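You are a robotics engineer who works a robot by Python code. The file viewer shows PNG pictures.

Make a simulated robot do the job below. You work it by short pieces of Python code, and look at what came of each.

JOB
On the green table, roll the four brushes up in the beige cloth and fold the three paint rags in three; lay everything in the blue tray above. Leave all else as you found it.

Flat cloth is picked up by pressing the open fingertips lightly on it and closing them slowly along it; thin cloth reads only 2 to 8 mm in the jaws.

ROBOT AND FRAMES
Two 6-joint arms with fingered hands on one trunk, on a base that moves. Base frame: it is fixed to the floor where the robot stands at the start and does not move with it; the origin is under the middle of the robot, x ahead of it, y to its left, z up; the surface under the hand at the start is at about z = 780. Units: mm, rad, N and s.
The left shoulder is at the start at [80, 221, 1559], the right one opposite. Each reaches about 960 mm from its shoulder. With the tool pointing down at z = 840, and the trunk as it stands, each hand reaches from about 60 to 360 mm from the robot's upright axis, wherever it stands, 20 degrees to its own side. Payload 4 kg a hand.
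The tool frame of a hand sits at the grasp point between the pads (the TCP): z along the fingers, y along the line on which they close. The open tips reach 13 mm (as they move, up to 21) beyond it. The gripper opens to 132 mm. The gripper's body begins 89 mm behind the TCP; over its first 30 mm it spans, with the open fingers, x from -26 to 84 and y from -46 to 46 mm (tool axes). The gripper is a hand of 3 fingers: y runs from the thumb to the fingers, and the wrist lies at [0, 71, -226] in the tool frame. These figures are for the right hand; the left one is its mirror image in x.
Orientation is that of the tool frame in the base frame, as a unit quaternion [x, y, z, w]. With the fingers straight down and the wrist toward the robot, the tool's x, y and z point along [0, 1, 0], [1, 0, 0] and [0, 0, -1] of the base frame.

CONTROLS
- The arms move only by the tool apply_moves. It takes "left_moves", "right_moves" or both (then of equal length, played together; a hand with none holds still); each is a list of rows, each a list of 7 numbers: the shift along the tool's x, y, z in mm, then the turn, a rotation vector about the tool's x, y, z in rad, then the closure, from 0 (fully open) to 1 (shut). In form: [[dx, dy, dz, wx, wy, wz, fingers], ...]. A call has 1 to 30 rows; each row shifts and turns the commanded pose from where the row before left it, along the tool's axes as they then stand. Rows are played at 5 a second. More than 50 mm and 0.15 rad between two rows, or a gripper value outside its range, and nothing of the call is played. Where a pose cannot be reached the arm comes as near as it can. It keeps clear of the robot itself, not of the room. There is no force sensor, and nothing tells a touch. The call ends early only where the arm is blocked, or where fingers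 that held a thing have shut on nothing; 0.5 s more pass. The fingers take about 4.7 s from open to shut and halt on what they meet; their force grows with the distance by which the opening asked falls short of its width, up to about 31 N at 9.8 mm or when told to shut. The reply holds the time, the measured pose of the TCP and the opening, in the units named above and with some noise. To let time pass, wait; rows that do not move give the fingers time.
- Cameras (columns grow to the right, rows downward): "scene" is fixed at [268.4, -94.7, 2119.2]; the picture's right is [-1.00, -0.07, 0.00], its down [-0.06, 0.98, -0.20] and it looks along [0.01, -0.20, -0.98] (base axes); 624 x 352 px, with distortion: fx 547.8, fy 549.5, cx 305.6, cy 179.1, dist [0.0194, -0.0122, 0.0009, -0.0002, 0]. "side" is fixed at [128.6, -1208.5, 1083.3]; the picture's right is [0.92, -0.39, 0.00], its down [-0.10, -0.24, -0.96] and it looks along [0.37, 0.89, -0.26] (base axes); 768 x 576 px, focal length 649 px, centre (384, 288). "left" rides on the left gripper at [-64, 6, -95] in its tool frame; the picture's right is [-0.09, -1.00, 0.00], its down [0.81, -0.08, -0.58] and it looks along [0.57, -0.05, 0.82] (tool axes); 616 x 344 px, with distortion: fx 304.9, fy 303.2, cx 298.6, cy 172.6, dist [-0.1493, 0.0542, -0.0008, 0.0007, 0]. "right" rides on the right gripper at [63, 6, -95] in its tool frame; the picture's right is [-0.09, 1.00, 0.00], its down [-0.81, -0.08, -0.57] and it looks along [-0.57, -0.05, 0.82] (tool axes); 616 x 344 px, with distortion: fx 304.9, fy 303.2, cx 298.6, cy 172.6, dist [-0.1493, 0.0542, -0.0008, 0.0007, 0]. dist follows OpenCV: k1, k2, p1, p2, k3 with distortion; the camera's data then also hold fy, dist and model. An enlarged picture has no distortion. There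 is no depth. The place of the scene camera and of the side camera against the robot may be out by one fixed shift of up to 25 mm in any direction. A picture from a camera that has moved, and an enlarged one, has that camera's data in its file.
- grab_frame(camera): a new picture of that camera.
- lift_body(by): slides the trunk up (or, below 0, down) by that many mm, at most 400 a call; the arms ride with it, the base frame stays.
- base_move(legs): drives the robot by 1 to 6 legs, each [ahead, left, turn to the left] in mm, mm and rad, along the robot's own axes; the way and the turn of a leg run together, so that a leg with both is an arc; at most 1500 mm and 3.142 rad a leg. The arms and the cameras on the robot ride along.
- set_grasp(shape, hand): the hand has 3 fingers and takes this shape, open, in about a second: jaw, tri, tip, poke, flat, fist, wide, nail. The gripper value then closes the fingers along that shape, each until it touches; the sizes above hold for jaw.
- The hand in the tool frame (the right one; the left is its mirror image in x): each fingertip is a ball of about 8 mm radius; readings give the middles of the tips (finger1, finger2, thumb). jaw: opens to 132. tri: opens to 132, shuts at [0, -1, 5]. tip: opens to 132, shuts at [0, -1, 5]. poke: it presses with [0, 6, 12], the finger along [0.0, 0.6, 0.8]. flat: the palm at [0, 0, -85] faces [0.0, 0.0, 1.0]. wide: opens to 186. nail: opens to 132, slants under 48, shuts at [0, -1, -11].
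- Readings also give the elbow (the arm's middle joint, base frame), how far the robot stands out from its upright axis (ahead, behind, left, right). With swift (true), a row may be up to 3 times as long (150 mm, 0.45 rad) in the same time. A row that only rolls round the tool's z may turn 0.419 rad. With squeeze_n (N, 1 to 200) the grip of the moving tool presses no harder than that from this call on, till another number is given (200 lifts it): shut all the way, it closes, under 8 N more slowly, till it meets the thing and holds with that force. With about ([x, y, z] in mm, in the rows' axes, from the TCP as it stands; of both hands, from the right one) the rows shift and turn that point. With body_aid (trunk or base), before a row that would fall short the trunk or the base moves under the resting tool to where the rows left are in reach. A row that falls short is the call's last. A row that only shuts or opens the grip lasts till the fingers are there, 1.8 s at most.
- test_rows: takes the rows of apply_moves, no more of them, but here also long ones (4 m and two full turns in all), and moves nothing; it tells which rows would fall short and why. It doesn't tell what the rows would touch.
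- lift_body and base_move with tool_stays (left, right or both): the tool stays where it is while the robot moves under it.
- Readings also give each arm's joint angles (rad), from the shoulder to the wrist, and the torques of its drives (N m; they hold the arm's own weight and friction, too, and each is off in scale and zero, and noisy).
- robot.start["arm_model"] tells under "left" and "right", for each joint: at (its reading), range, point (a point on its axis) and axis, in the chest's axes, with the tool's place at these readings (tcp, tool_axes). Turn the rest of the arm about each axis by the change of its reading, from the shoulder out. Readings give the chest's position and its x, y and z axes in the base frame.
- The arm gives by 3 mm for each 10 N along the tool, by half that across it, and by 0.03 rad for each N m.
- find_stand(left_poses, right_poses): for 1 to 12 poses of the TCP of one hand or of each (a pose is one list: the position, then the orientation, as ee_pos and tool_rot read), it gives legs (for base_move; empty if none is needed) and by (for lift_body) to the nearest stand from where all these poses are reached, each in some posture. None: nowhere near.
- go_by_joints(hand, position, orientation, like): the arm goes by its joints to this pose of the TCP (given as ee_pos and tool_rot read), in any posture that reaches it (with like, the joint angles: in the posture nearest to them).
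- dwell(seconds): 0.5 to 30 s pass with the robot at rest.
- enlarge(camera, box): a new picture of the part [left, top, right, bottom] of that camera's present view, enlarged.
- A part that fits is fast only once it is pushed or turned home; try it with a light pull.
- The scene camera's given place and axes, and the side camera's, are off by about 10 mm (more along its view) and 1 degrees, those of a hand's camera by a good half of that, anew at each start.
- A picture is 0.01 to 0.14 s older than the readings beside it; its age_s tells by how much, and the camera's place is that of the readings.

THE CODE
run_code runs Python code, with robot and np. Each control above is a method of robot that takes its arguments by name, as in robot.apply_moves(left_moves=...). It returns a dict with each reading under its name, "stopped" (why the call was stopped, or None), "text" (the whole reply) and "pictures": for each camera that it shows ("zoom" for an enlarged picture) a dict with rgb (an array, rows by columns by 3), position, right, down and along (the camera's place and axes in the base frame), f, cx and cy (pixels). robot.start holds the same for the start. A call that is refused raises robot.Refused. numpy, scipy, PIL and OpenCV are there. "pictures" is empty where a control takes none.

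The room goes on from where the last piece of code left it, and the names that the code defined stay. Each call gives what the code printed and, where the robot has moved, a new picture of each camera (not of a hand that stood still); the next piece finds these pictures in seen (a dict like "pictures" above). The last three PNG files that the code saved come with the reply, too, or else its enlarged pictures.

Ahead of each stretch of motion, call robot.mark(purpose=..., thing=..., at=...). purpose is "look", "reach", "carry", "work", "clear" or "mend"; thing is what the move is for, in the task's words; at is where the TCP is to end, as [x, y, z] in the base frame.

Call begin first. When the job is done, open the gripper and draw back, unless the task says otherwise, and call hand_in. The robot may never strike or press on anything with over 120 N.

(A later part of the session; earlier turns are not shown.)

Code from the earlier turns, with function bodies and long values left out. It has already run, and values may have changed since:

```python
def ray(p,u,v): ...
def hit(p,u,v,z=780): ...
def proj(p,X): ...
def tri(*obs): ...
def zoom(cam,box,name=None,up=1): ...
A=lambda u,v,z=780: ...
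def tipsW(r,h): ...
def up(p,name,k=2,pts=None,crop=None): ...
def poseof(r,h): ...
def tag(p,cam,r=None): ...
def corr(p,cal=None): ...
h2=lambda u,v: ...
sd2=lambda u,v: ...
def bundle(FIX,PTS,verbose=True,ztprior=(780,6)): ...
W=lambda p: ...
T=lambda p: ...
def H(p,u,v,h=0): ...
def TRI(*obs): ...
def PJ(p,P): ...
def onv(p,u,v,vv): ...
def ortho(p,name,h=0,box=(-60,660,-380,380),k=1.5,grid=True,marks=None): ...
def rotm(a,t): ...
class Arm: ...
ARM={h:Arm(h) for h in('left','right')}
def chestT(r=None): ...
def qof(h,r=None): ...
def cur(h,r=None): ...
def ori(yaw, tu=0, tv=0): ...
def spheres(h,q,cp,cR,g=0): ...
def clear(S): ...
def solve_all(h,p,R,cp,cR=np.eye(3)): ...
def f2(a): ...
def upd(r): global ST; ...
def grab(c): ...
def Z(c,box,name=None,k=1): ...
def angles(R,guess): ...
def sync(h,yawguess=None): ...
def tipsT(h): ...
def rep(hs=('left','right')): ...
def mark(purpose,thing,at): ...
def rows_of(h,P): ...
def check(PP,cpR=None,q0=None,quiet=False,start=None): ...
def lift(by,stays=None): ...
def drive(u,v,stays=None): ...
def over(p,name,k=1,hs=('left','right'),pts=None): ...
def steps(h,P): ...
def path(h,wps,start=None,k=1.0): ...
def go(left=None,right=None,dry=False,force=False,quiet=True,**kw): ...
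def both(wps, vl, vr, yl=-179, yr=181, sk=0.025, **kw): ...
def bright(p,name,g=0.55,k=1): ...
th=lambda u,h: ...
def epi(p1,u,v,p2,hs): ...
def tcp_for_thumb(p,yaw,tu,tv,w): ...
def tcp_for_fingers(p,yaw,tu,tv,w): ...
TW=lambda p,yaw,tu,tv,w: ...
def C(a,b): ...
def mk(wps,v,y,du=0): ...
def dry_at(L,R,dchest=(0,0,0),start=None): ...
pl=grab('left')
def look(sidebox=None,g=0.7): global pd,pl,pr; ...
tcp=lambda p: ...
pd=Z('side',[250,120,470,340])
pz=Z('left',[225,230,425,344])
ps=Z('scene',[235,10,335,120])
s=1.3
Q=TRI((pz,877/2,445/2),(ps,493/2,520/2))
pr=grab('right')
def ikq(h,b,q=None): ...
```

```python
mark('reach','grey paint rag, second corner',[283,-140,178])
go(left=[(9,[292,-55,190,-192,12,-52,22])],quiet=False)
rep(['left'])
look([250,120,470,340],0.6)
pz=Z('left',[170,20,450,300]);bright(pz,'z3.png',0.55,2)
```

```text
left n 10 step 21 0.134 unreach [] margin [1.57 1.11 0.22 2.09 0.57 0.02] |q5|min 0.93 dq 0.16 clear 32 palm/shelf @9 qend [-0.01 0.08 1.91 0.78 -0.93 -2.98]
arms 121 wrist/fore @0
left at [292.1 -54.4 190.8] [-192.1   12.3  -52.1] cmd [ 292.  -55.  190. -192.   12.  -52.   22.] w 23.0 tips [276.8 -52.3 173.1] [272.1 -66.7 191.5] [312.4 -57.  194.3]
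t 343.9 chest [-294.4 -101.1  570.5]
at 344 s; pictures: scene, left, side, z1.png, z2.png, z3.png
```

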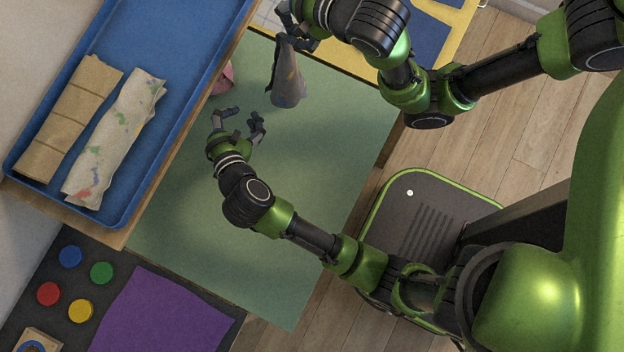

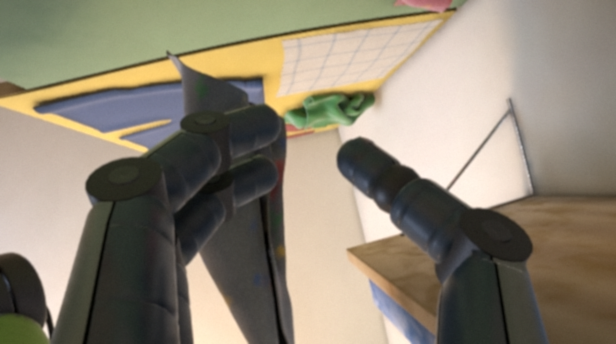

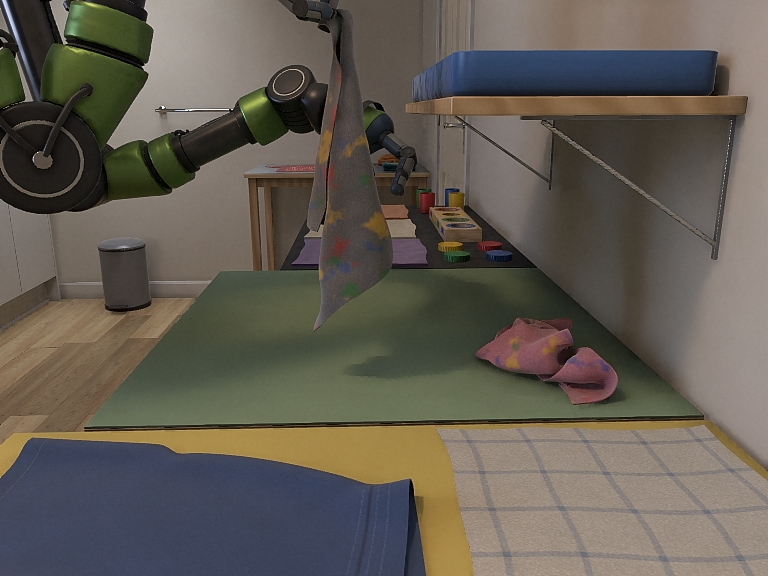

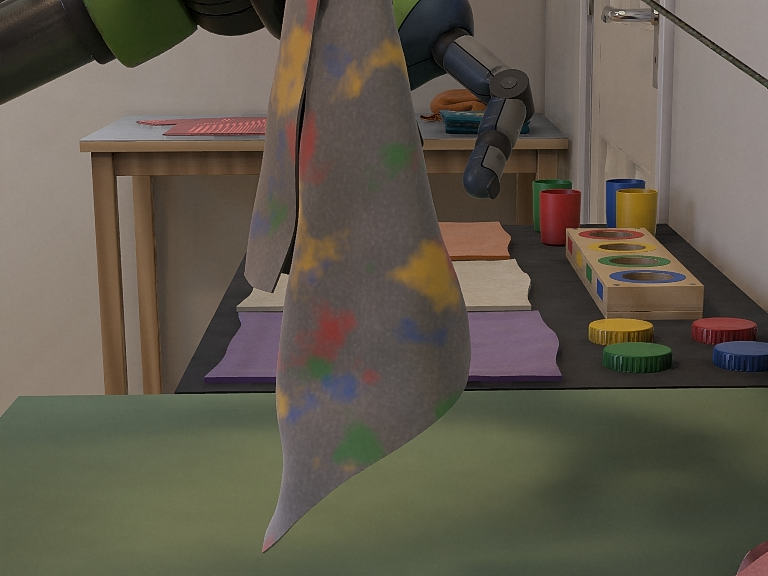

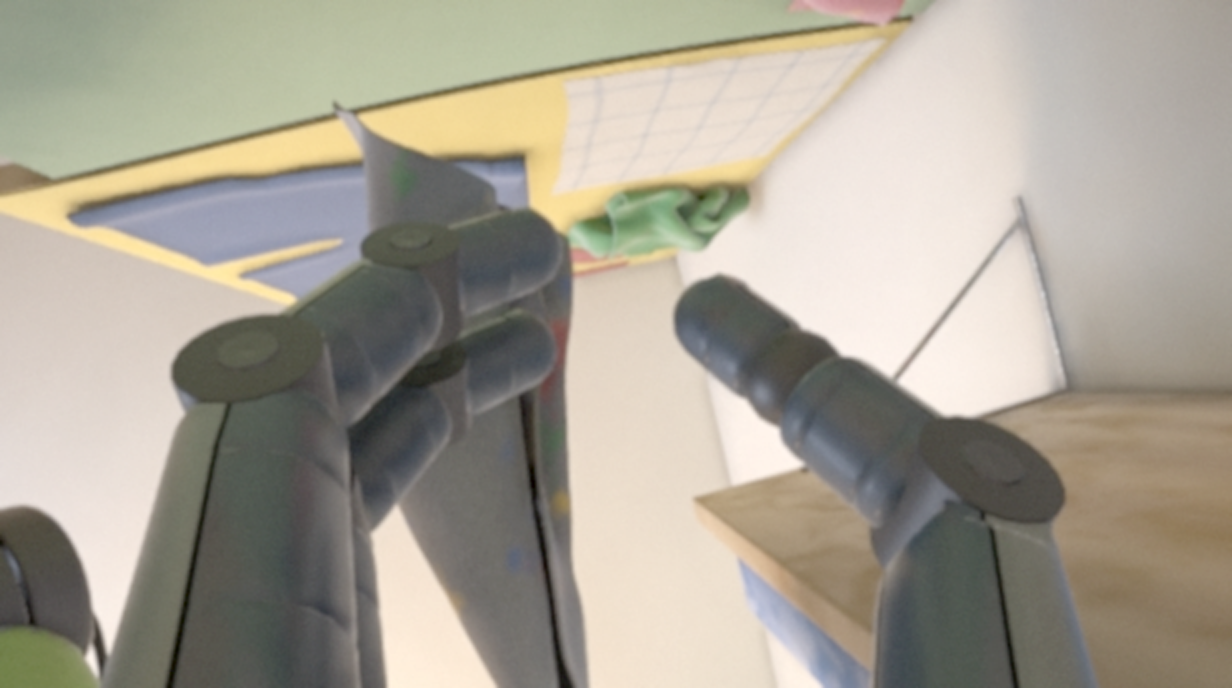

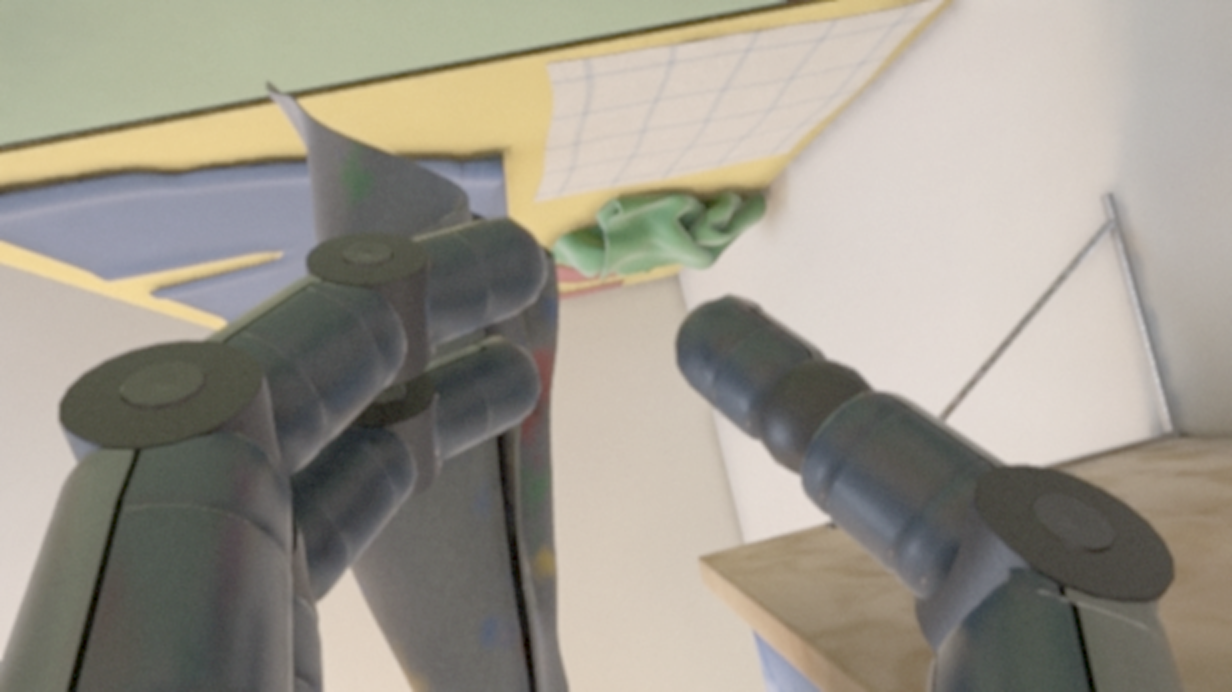

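```python
print(np.round(PJ(pl,Q[0])*2))
go(left=[(4,[282,-82,178,-188,12,-52,24])],quiet=False)
rep(['left'])
look(None,0.55)
pz=Z('left',[240,70,380,270]);bright(pz,'z3.png',0.5,2)
print(np.round(PJ(pz,Q[0])*2),np.round(PJ(pz,[272.5,-129.9,138.3])*2),np.round(PJ(pz,[296.5,-168.8,115.1])*2))
ps=Z('scene',[235,40,315,130]);bright(ps,'z1.png',0.6,2)
```

```text
[[545. 256.]]
left n 4 step 11 0.024 unreach [] margin [1.78 1.20 0.64 2.11 1.09 0.04] |q5|min 0.88 dq 0.05 clear 34 palm/shelf @0 qend [-0.09 0.05 1.93 0.65 -0.88 -2.84]
arms 195 palm/knuckle @3
left at [282.2 -81.7 178.5] [-188.3   12.   -52.1] cmd [ 282.  -82.  178. -188.   12.  -52.   24.] w 23.8 tips [265.8 -79.6 161.5] [262.1 -95.5 180. ] [302.7 -83.5 180.9]
t 345.2 chest [-294.2 -101.1  570.5]
[[562. 226.]] [[463. 108.]] [[558.  38.]]
at 345 s; pictures: scene, left, side, z2.png, z3.png, z1.png
```

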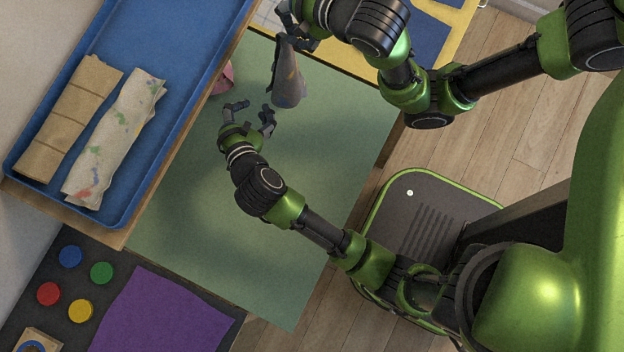

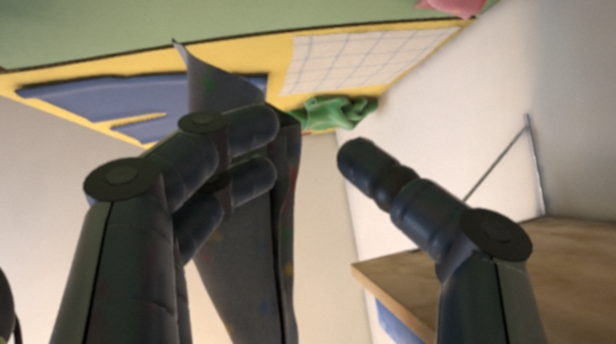

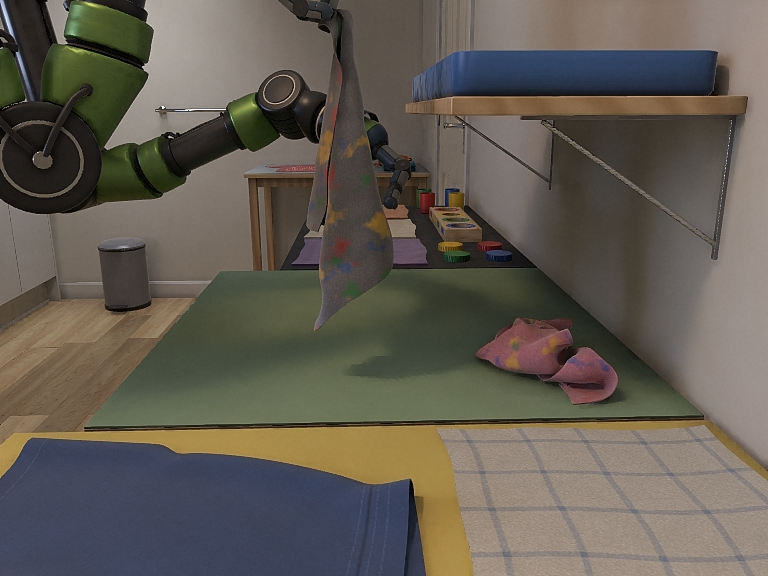

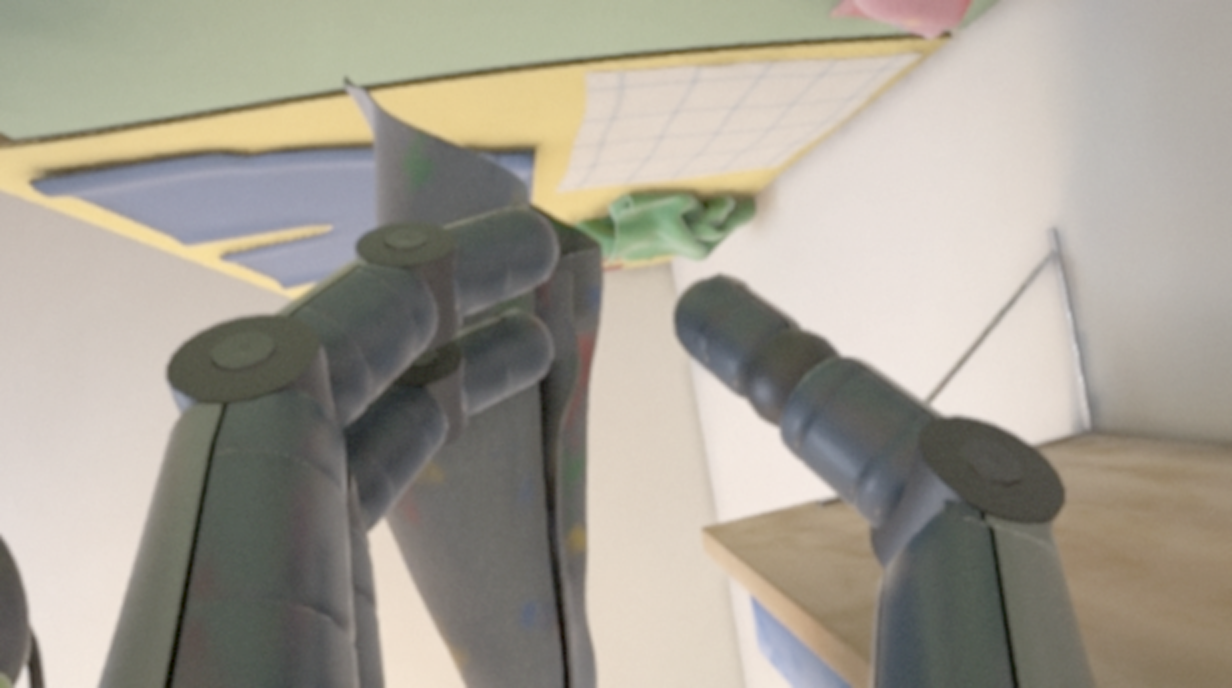

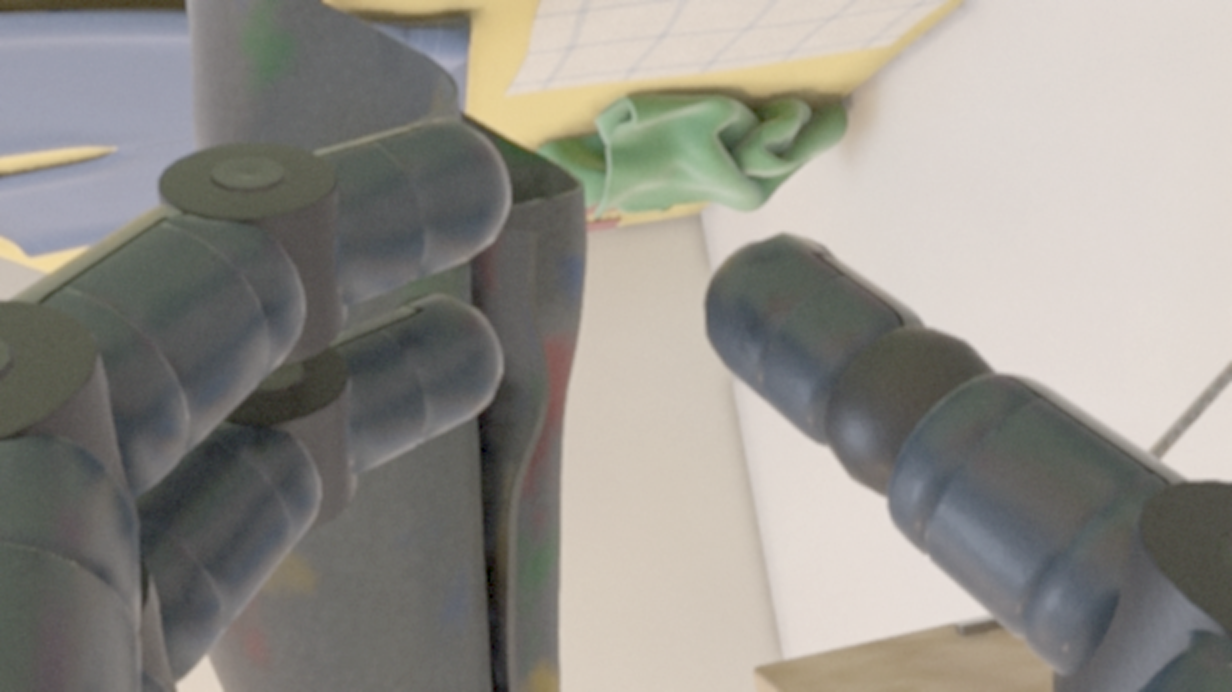

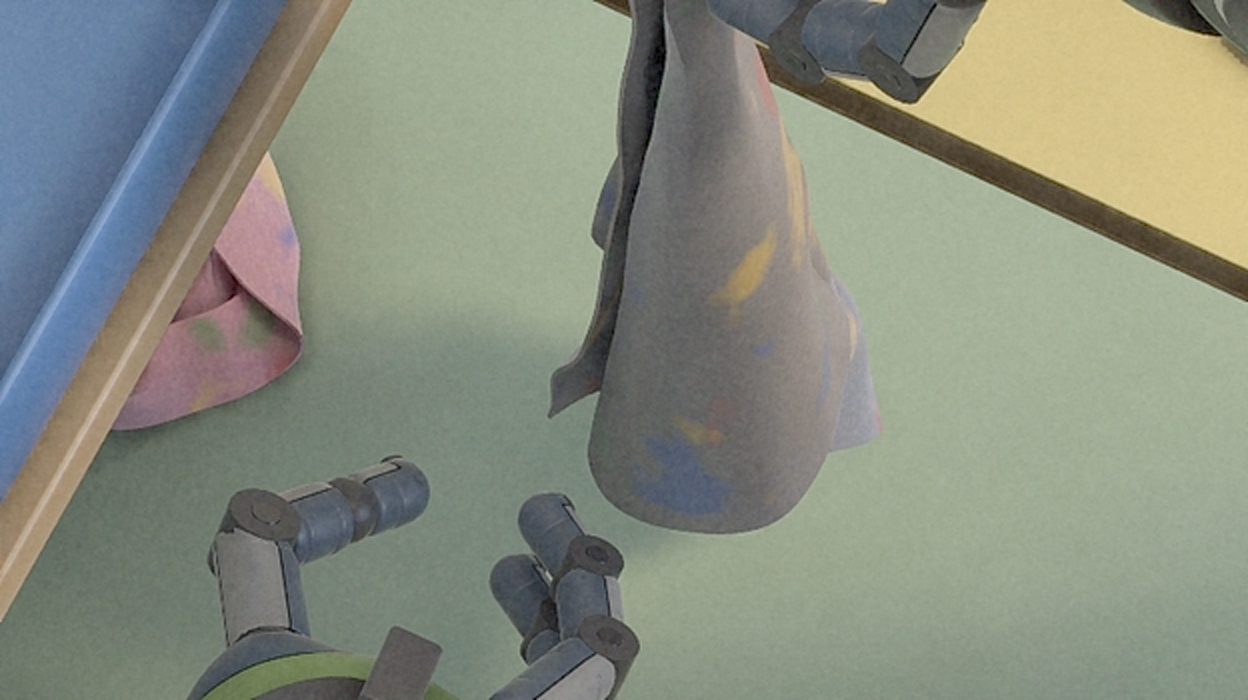

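```python
Q=TRI((pz,582/2,188/2),(ps,550/2,416/2));print(Q, TRI((pz,566/2,340/2),(ps,553/2,376/2)))
go(left=[(5,[289,-108,175,-180,-6,-66,18]),(5,[286,-141,174,-180,-6,-66,18])],quiet=False)
rep(['left'])
look(None,0.55)
pz=Z('left',[240,70,380,270]);bright(pz,'z3.png',0.5,2)
ps=Z('scene',[235,40,315,130]);bright(ps,'z1.png',0.6,2)
```

```text
(array([ 285.7, -130.7,  153.1]), array([3.6, 3.6])) (array([ 281.8, -134.5,  177.3]), array([1., 1.]))
left n 10 step 9 0.126 unreach [] margin [1.76 1.22 0.66 1.87 0.93 0.16] |q5|min 0.90 dq 0.10 clear 24 palm/shelf @4 qend [-0.11 0.22 1.62 0.95 -1.02 -2.80]
arms 198 palm/knuckle @0
left at [ 286.1 -141.   174.4] [-180.2   -5.9  -65.7] cmd [ 286. -141.  174. -180.   -6.  -66.   18.] w 18.8 tips [ 268.5 -138.4  162.6] [ 268.4 -149.   184.3] [ 303.7 -146.7  171.8]
t 347.7 chest [-294.  -101.3  570.5]
at 349 s; pictures: scene, left, side, z2.png, z3.png, z1.png
```

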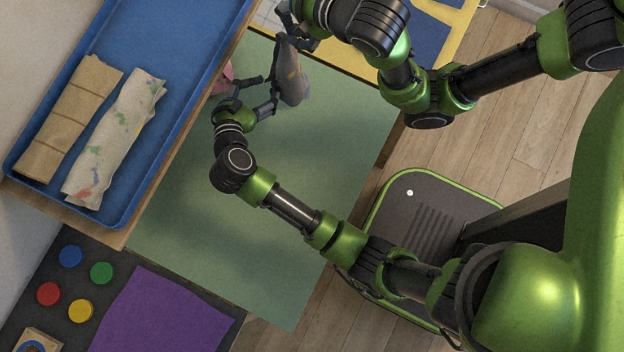

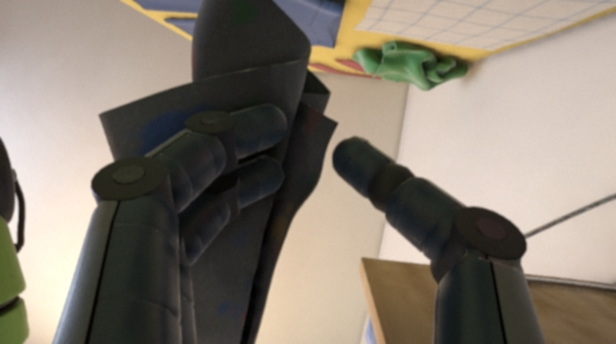

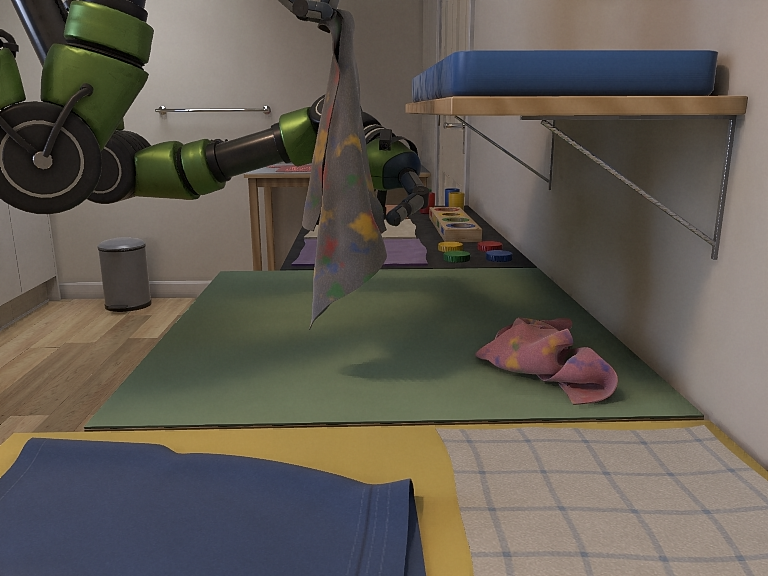

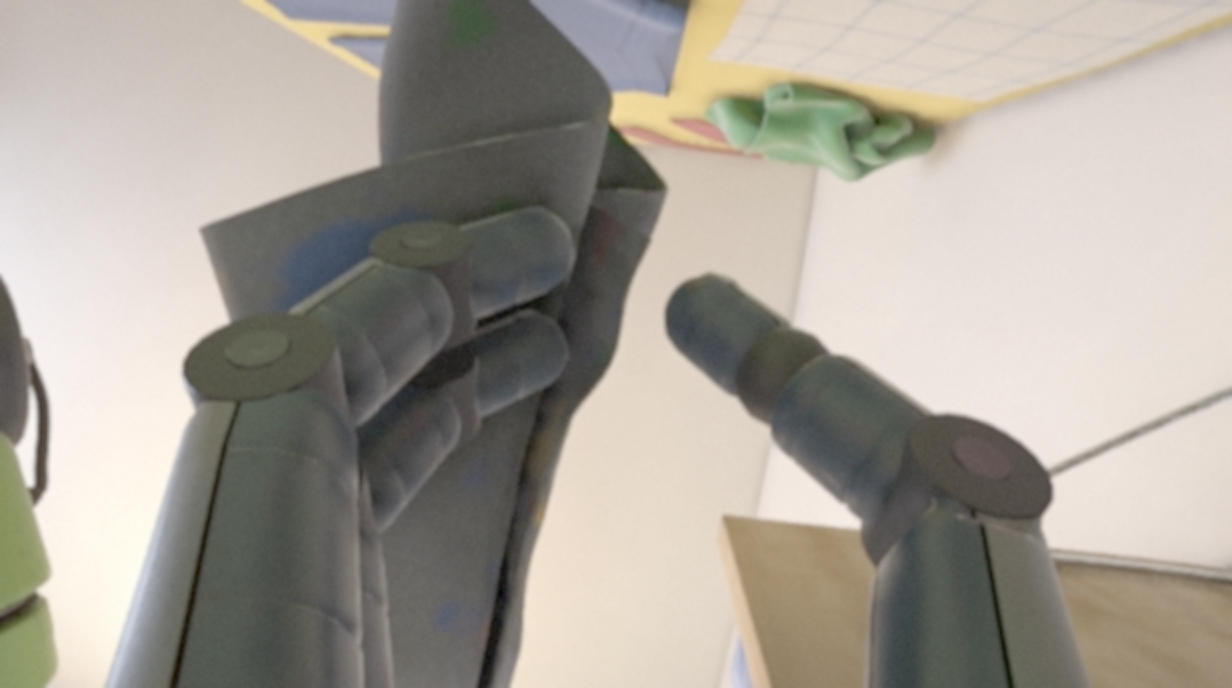

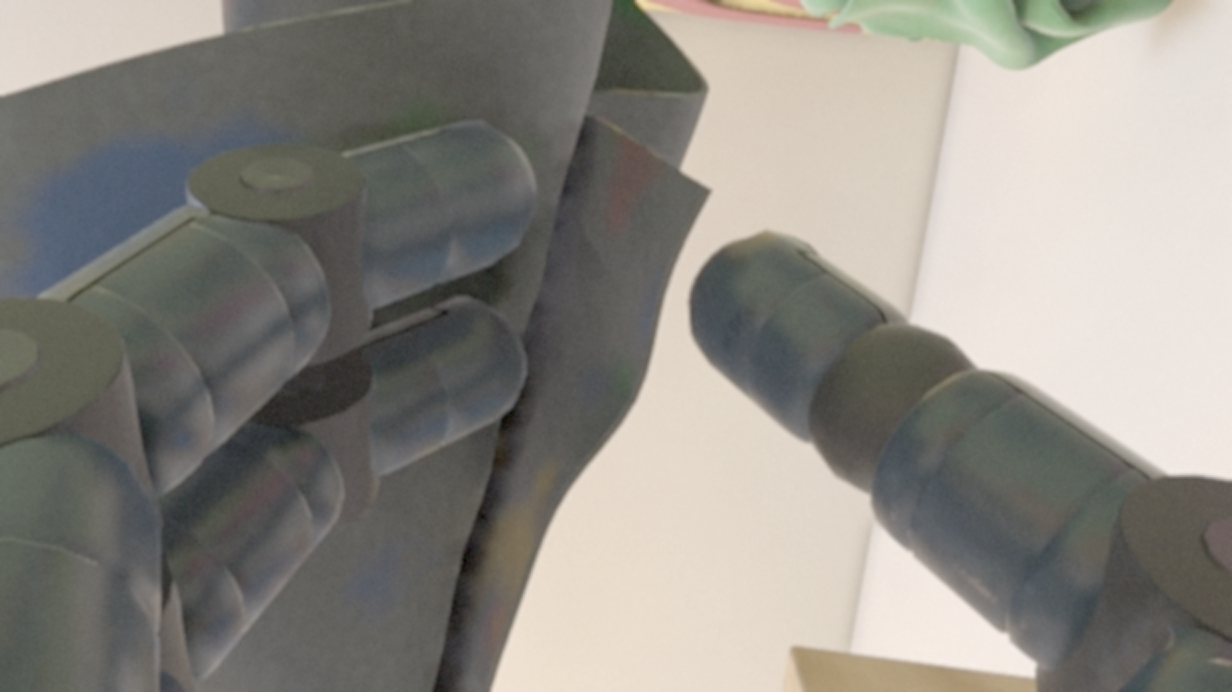

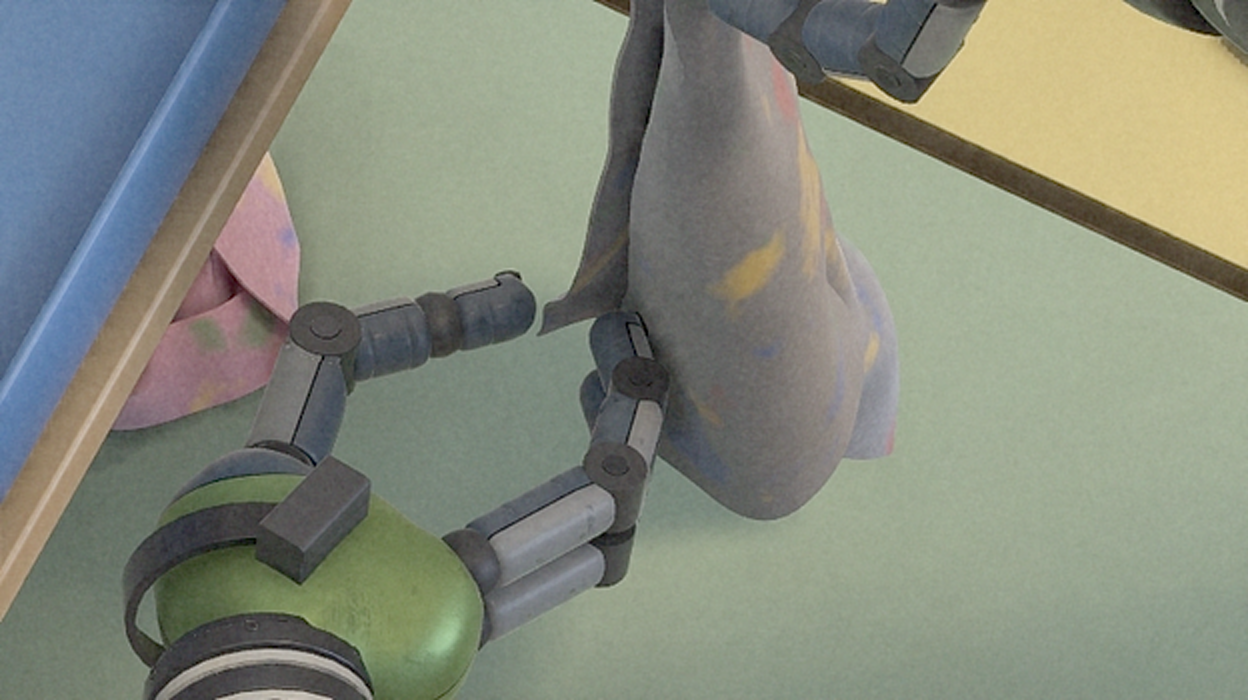

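```python
print(TRI((pz,710/2,190/2),(ps,540/2,335/2)),TRI((pz,640/2,390/2),(ps,547/2,302/2)),TRI((pz,590/2,120/2),(ps,595/2,316/2)))
print(TRI((pz,560/2,500/2),(ps,575/2,287/2)))
pd=Z('side',[350,170,440,270]);bright(pd,'z1.png',0.5,1)
```

```text
(array([ 294.5, -149.4,  159.2]), array([0.3, 0.3])) (array([ 290.1, -150.9,  184.7]), array([0.3, 0.3])) (array([ 281.6, -163. ,  153.1]), array([2.6, 2.6]))
(array([ 281.4, -152.9,  200.8]), array([0., 0.]))
at 349 s; pictures: z1.png
```

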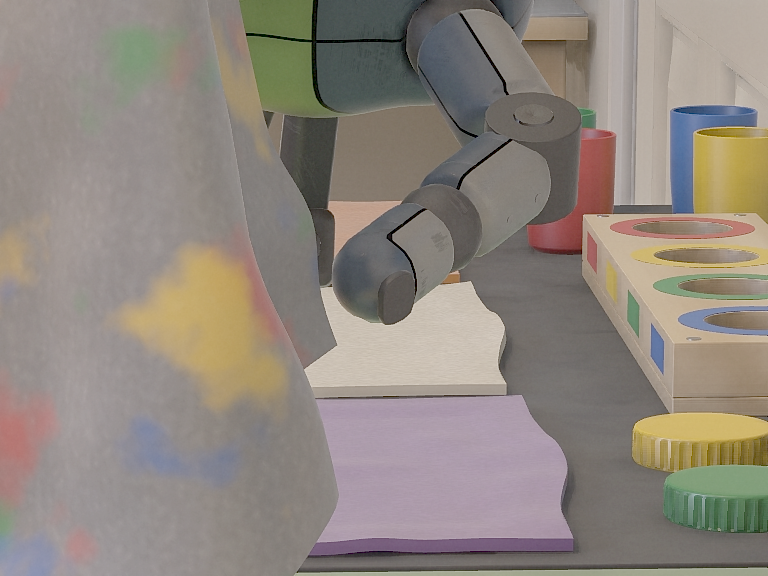

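```python
for tv,tu,yaw in[(-66,-18,-180),(-78,-22,-178),(-85,-28,-176),(-85,-28,-168),(-85,-38,-168)]:
    print(tv,tu,yaw);go(left=[(5,[290,-152,175,yaw,tu,tv,17])],dry=True)
```

```text
-66 -18 -180
left n 5 step 3 0.062 unreach [] margin [1.76 1.39 0.96 1.82 0.82 0.12] |q5|min 1.04 dq 0.06 clear 12 flange/shelf @4 qend [-0.11 0.37 1.42 1.04 -1.19 -2.88]
arms 206 palm/knuckle @0
-78 -22 -178
left n 5 step 3 0.102 unreach [4] margin [1.77 1.39 0.98 1.56 0.81 0.00] |q5|min 1.04 dq 0.12 clear 11 wrist/shelf @4 qend [-0.08 0.41 1.23 1.30 -1.20 -3.00]
arms 209 palm/knuckle @0
-85 -28 -176
left n 5 step 3 0.148 unreach [3, 4] margin [1.77 1.40 0.97 1.41 0.73 0.00] |q5|min 1.04 dq 0.18 clear 17 wrist/shelf @3 qend [-0.07 0.50 1.00 1.45 -1.28 -3.00]
arms 211 palm/knuckle @0
-85 -28 -168
left n 6 step 3 0.124 unreach [] margin [1.77 1.39 0.98 1.51 0.72 0.03] |q5|min 1.04 dq 0.15 clear 10 wrist/shelf @4 qend [-0.08 0.50 1.04 1.35 -1.29 -2.97]
arms 209 palm/knuckle @0
-85 -38 -168
left n 7 step 3 0.137 unreach [5, 6] margin [1.77 1.39 0.71 1.50 0.58 0.00] |q5|min 1.04 dq 0.19 clear -3 wrist/shelf @3 qend [-0.09 0.67 0.74 1.37 -1.42 -3.00]
arms 195 upper/fore @6
at 349 s; pictures: none, as the robot has not moved
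```

```python
go(left=[(5,[292,-148,176,-180,-14,-68,17]),(2,[None])],quiet=False)
rep(['left'])
pz=Z('left',[240,70,380,270]);bright(pz,'z3.png',0.5,2)
ps=Z('scene',[235,40,315,130]);bright(ps,'z1.png',0.6,2)
pd=Z('side',[350,170,440,270]);bright(pd,'z2.png',0.5,1)
```

```text
left n 7 step 3 0.043 unreach [] margin [1.76 1.38 0.96 1.81 0.88 0.13] |q5|min 1.03 dq 0.05 clear 18 palm/shelf @4 qend [-0.10 0.32 1.47 1.06 -1.12 -2.87]
arms 206 palm/knuckle @0
left at [ 292.3 -147.9  177.1] [-180.3  -13.9  -67.8] cmd [ 292. -148.  176. -180.  -14.  -68.   17.] w 16.8 tips [ 274.5 -143.4  166.1] [ 275.3 -153.5  187.6] [ 307.2 -155.4  174.9]
t 350.7 chest [-293.8 -101.2  570.5]
at 352 s; pictures: scene, left, side, z3.png, z1.png, z2.png
```

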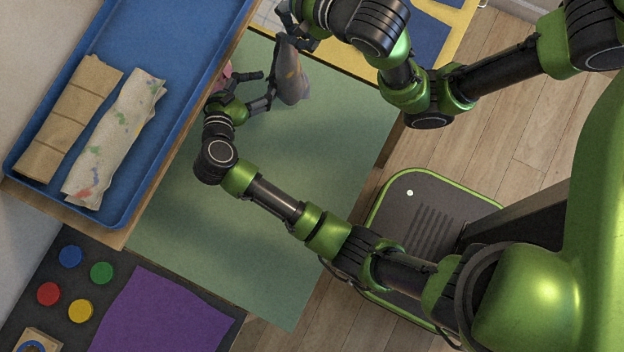

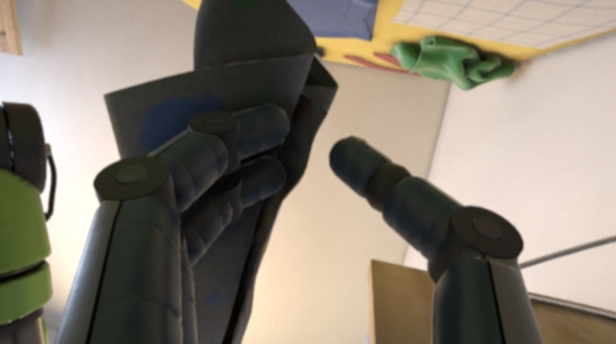

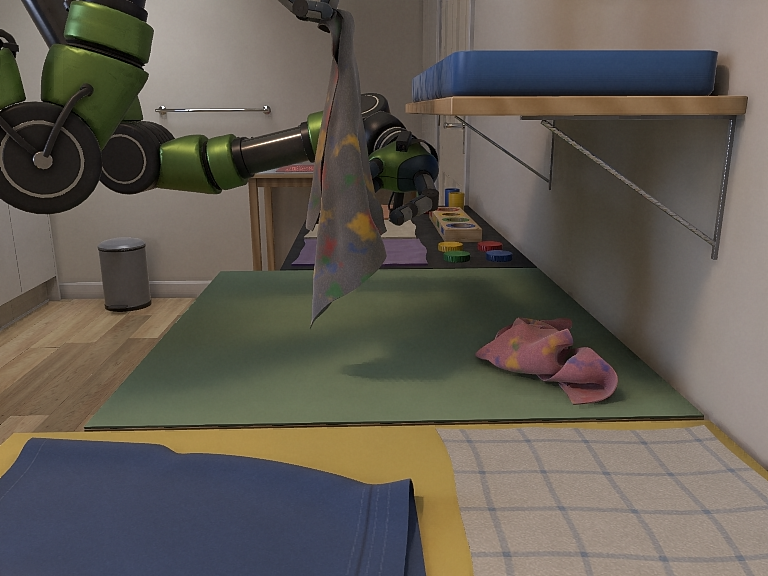

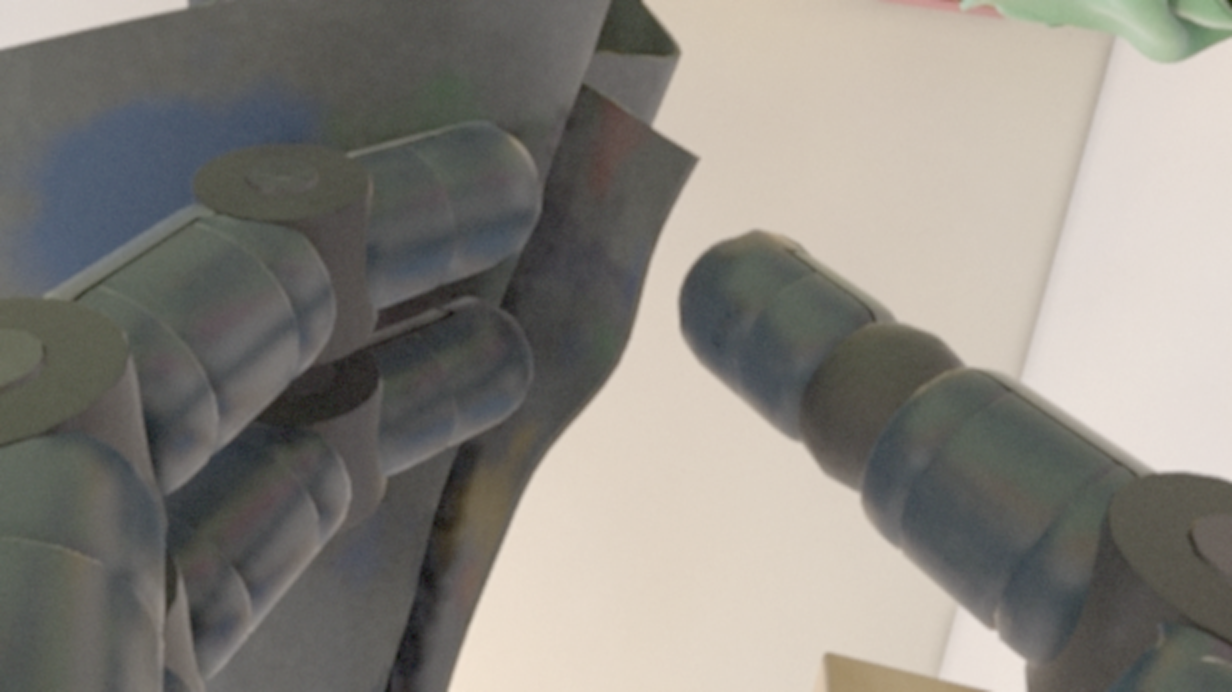

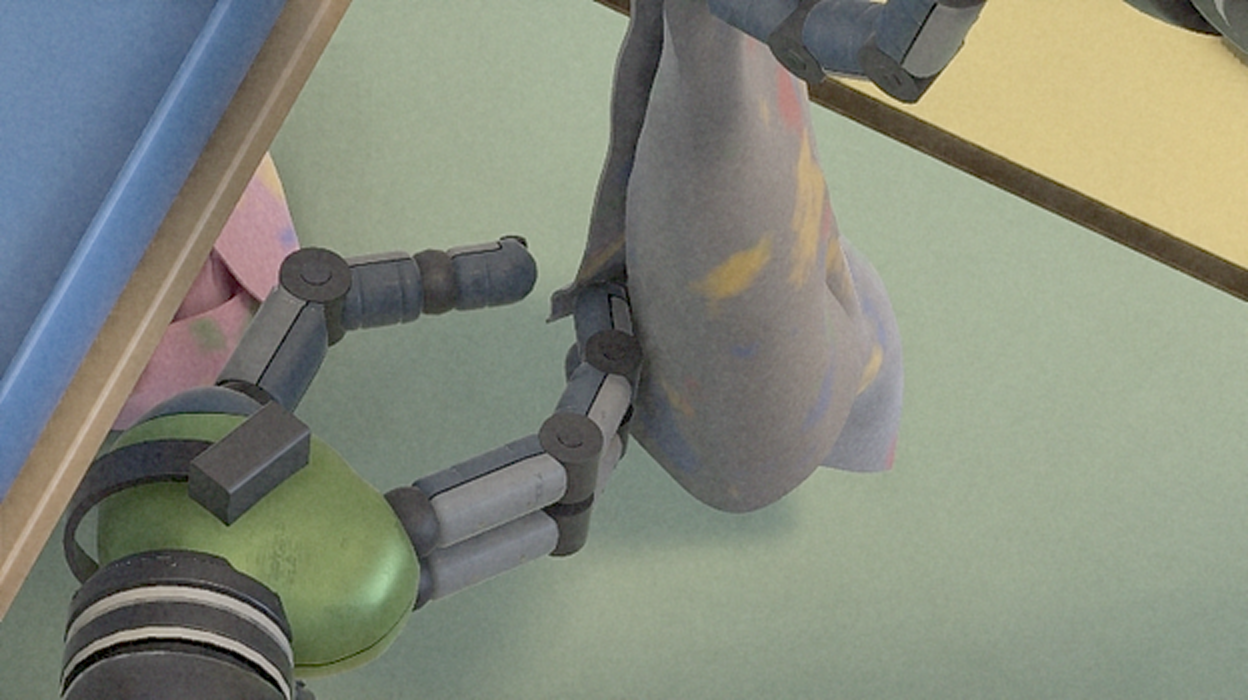

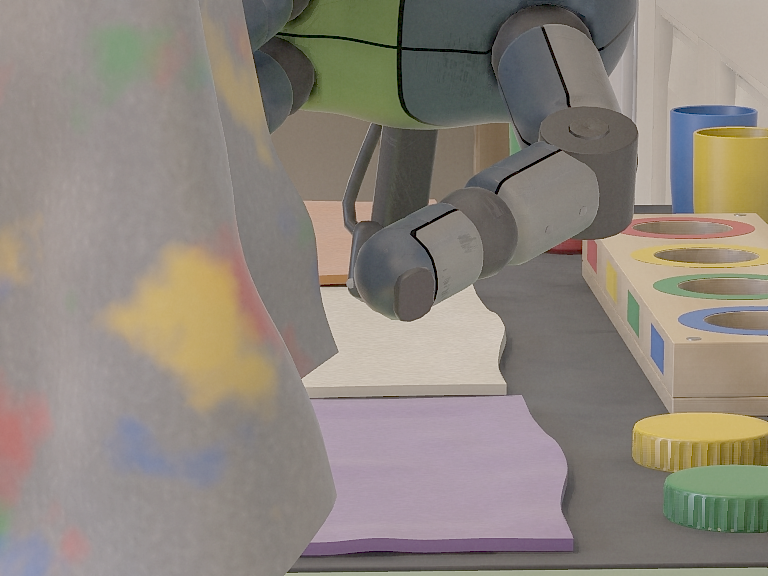

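```python
a=TRI((pz,698/2,158/2),(ps,548/2,322/2),(pd,339,352));b=TRI((pz,622/2,355/2),(pd,315,240));c=TRI((pz,537/2,470/2),(pd,275,165));print(a,b,c)
p,R=cur('left')
for x in(a,b,c): print(np.round(R.inv().apply(x[0]-p),1))
```

```text
(array([ 295.8, -154.5,  157.9]), array([1.6, 1.4, 0.2])) (array([ 292.4, -147.2,  180. ]), array([1.7, 1.7])) (array([ 285.2, -142.8,  194.1]), array([2., 2.]))
[-15.3  -6.5  12.2]
[ 2.4  0.3 -1.7]
[13.9  9.5 -9.1]
at 352 s; pictures: none, as the robot has not moved
```

```python
print(TRI((pz,622/2,355/2),(ps,553/2,292/2)))
def tcp_at(pt,tool,yaw,tu,tv): return list(np.array(pt,float)-ori(yaw,tu,tv).apply(tool))
w1=tcp_at([277,-153,175],[0,17,5],-173,-17,-76)+[-173,-17,-76,17]
w2=tcp_at([277,-153.5,175],[0,5,3],-173,-17,-76)+[-173,-17,-76,0]
print(np.round(w1),np.round(w2))
go(left=[(3,w1),(6,w2),(3,[None])],quiet=False,squeeze_n=200)
rep(['left'])
pz=Z('left',[240,70,380,270]);bright(pz,'z3.png',0.5,2)
ps=Z('scene',[235,40,315,130]);bright(ps,'z1.png',0.6,2)
pd=Z('side',[350,170,440,270]);bright(pd,'z2.png',0.5,1)
```

```text
(array([ 291.7, -155. ,  182.7]), array([1., 1.]))
[ 295. -153.  173. -173.  -17.  -76.   17.] [ 283. -152.  175. -173.  -17.  -76.    0.]
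left n 12 step 3 0.081 unreach [] margin [1.77 1.48 1.13 1.69 0.86 0.14] |q5|min 1.12 dq 0.06 clear 19 wrist/shelf @2 qend [-0.09 0.33 1.39 1.16 -1.14 -2.83]
arms 213 knuckle/knuckle @0
left at [ 282.9 -151.8  174.7] [-173.1  -16.8  -76.2] cmd [ 282.6 -152.   174.8 -173.   -17.   -76.     0. ] w 8.0 tips [ 277.3 -148.4  163.8] [ 278.5 -155.   186.8] [ 286.2 -151.8  173.9]
t 354.8 chest [-293.8 -101.2  570.5]
at 355 s; pictures: scene, left, side, z3.png, z1.png, z2.png
```

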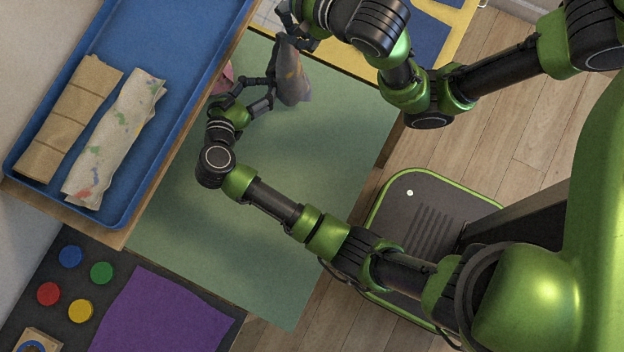

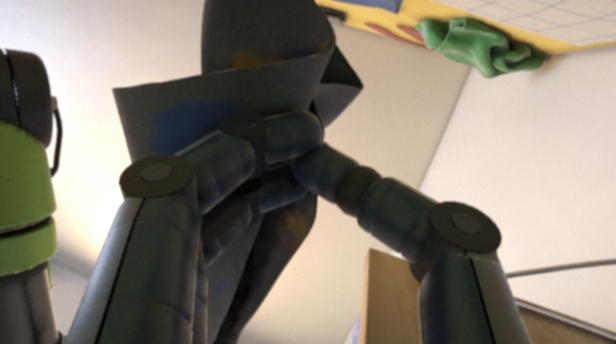

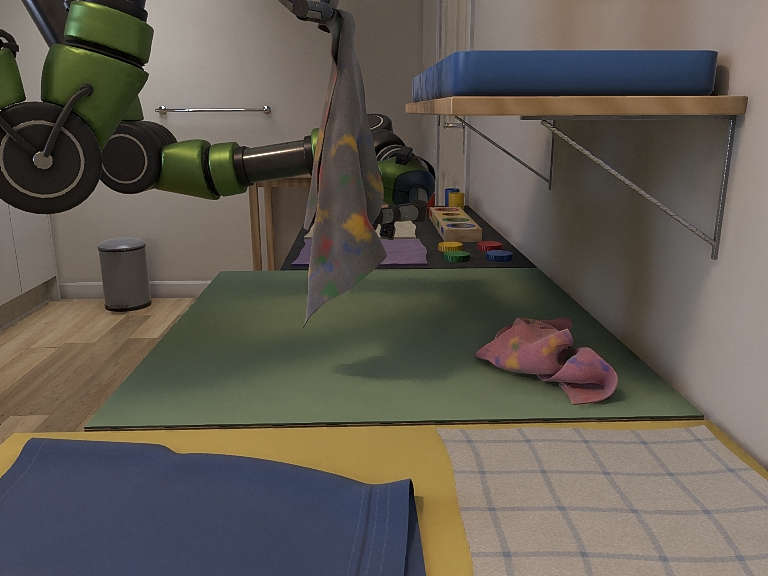

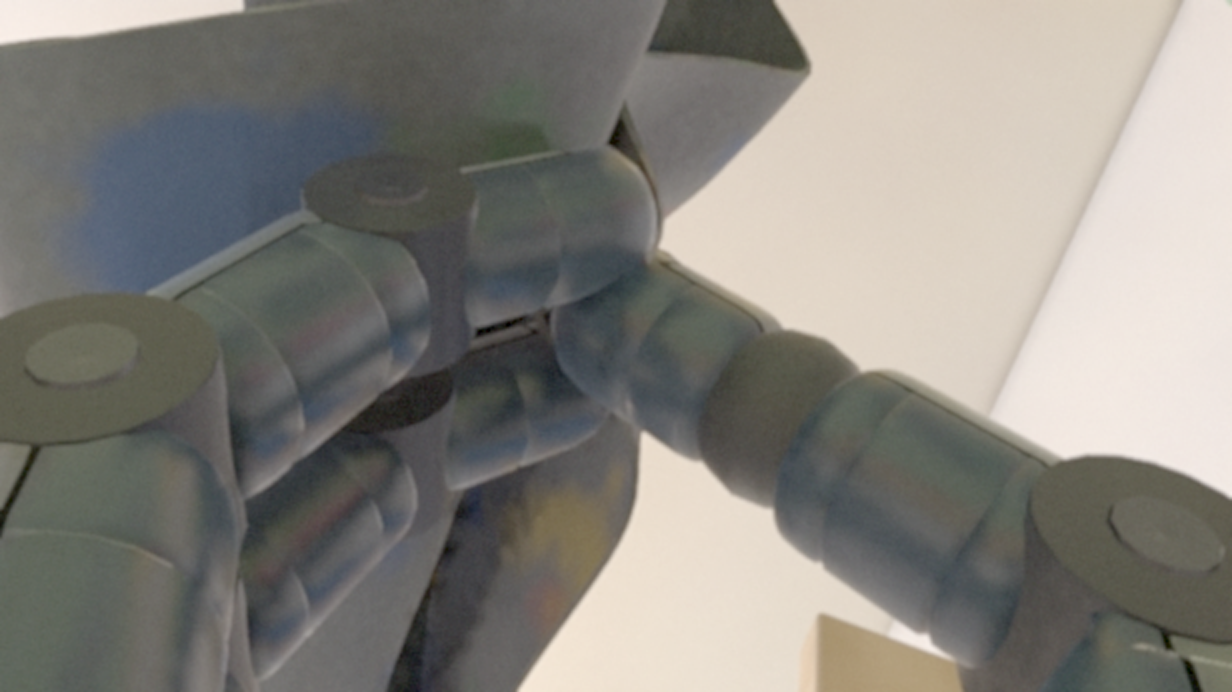

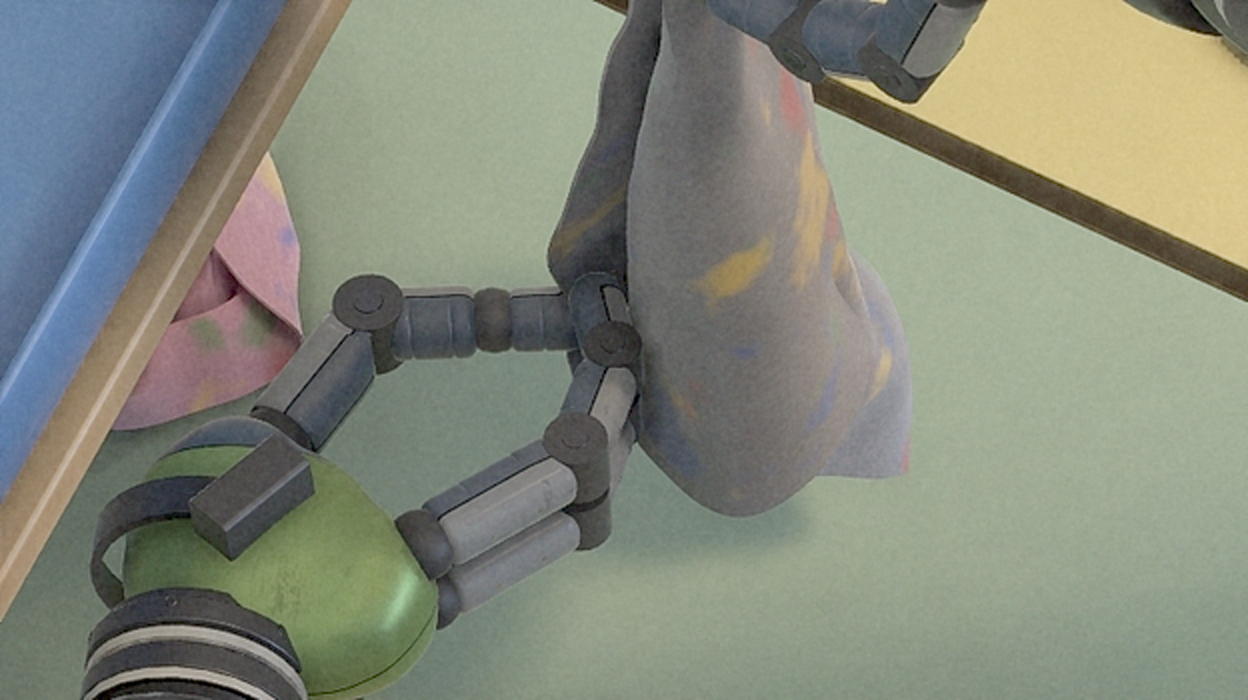

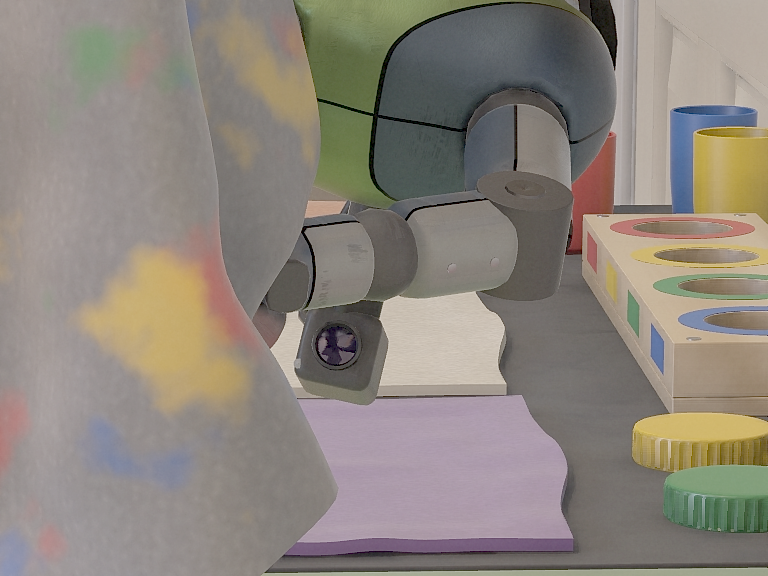

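```python
mark('work','grey paint rag, spread out',[240,-97,315])
L=[];Rr=[]
for n,th,du,rh,rv,tv,tul,tur,yl in[(4,25,30,380,-188,-62,-5,23,-174),(4,50,12,358,-195,-38,8,21,-174),(4,75,3,332,-202,-14,14,18,-174),(3,90,0,318,-205,0,16,16,-174)]:
    r=np.sqrt(216**2-du**2);t=np.radians(th)
    Rr.append((n,[238,rv,rh,171,tur,0,0]));L.append((n,[238+du,rv+r*np.sin(t),rh-r*np.cos(t),yl,tul,tv,0]))
PP=go(left=L,right=Rr,dry=True)
print(np.round(np.linalg.norm(PP['left'][:,:3]-PP['right'][:,:3],axis=1)))
```

```text
left n 15 step 21 0.128 unreach [] margin [1.52 1.26 0.22 1.74 0.28 0.09] |q5|min 1.14 dq 0.13 clear 27 palm/shelf @2 qend [-0.35 0.33 2.34 -0.36 -1.73 -2.92]
right n 15 step 7 0.015 unreach [] margin [1.41 1.49 0.17 2.34 0.23 0.10] |q5|min 1.74 dq 0.01 clear 90 knuckle/trayF @14 qend [-0.37 0.34 2.33 -0.41 -1.74 -2.87]
arms 72 wrist/wrist @14
[217. 216. 216. 216. 216. 215. 216. 216. 216. 216. 216. 216. 215. 215.
 216.]
at 355 s; pictures: none, as the robot has not moved
```

```python
go(left=L,right=Rr)
rep()
look([220,20,480,400],0.6)
ps=Z('scene',[190,10,350,170]);bright(ps,'z3.png',0.6,2)
```

```text
left at [237.7  11.5 318. ] [-173.9   16.1    0.1] cmd [ 238.   11.  318. -174.   16.    0.    0.] w 7.2 tips [232.8  23.  315.7] [234.1  -1.2 313.9] [237.9  11.7 320.1]
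right at [ 239.  -205.4  318. ] [170.7  16.   -0.1] cmd [ 238. -205.  318.  171.   16.    0.    0.] w 4.6 tips [ 236.5 -216.4  316.7] [ 236.3 -193.   314. ] [ 239.2 -205.7  320. ]
t 359.4 chest [-294.2 -101.6  570.5]
at 360 s; pictures: scene, right, left, side, z1.png, z2.png, z3.png
```

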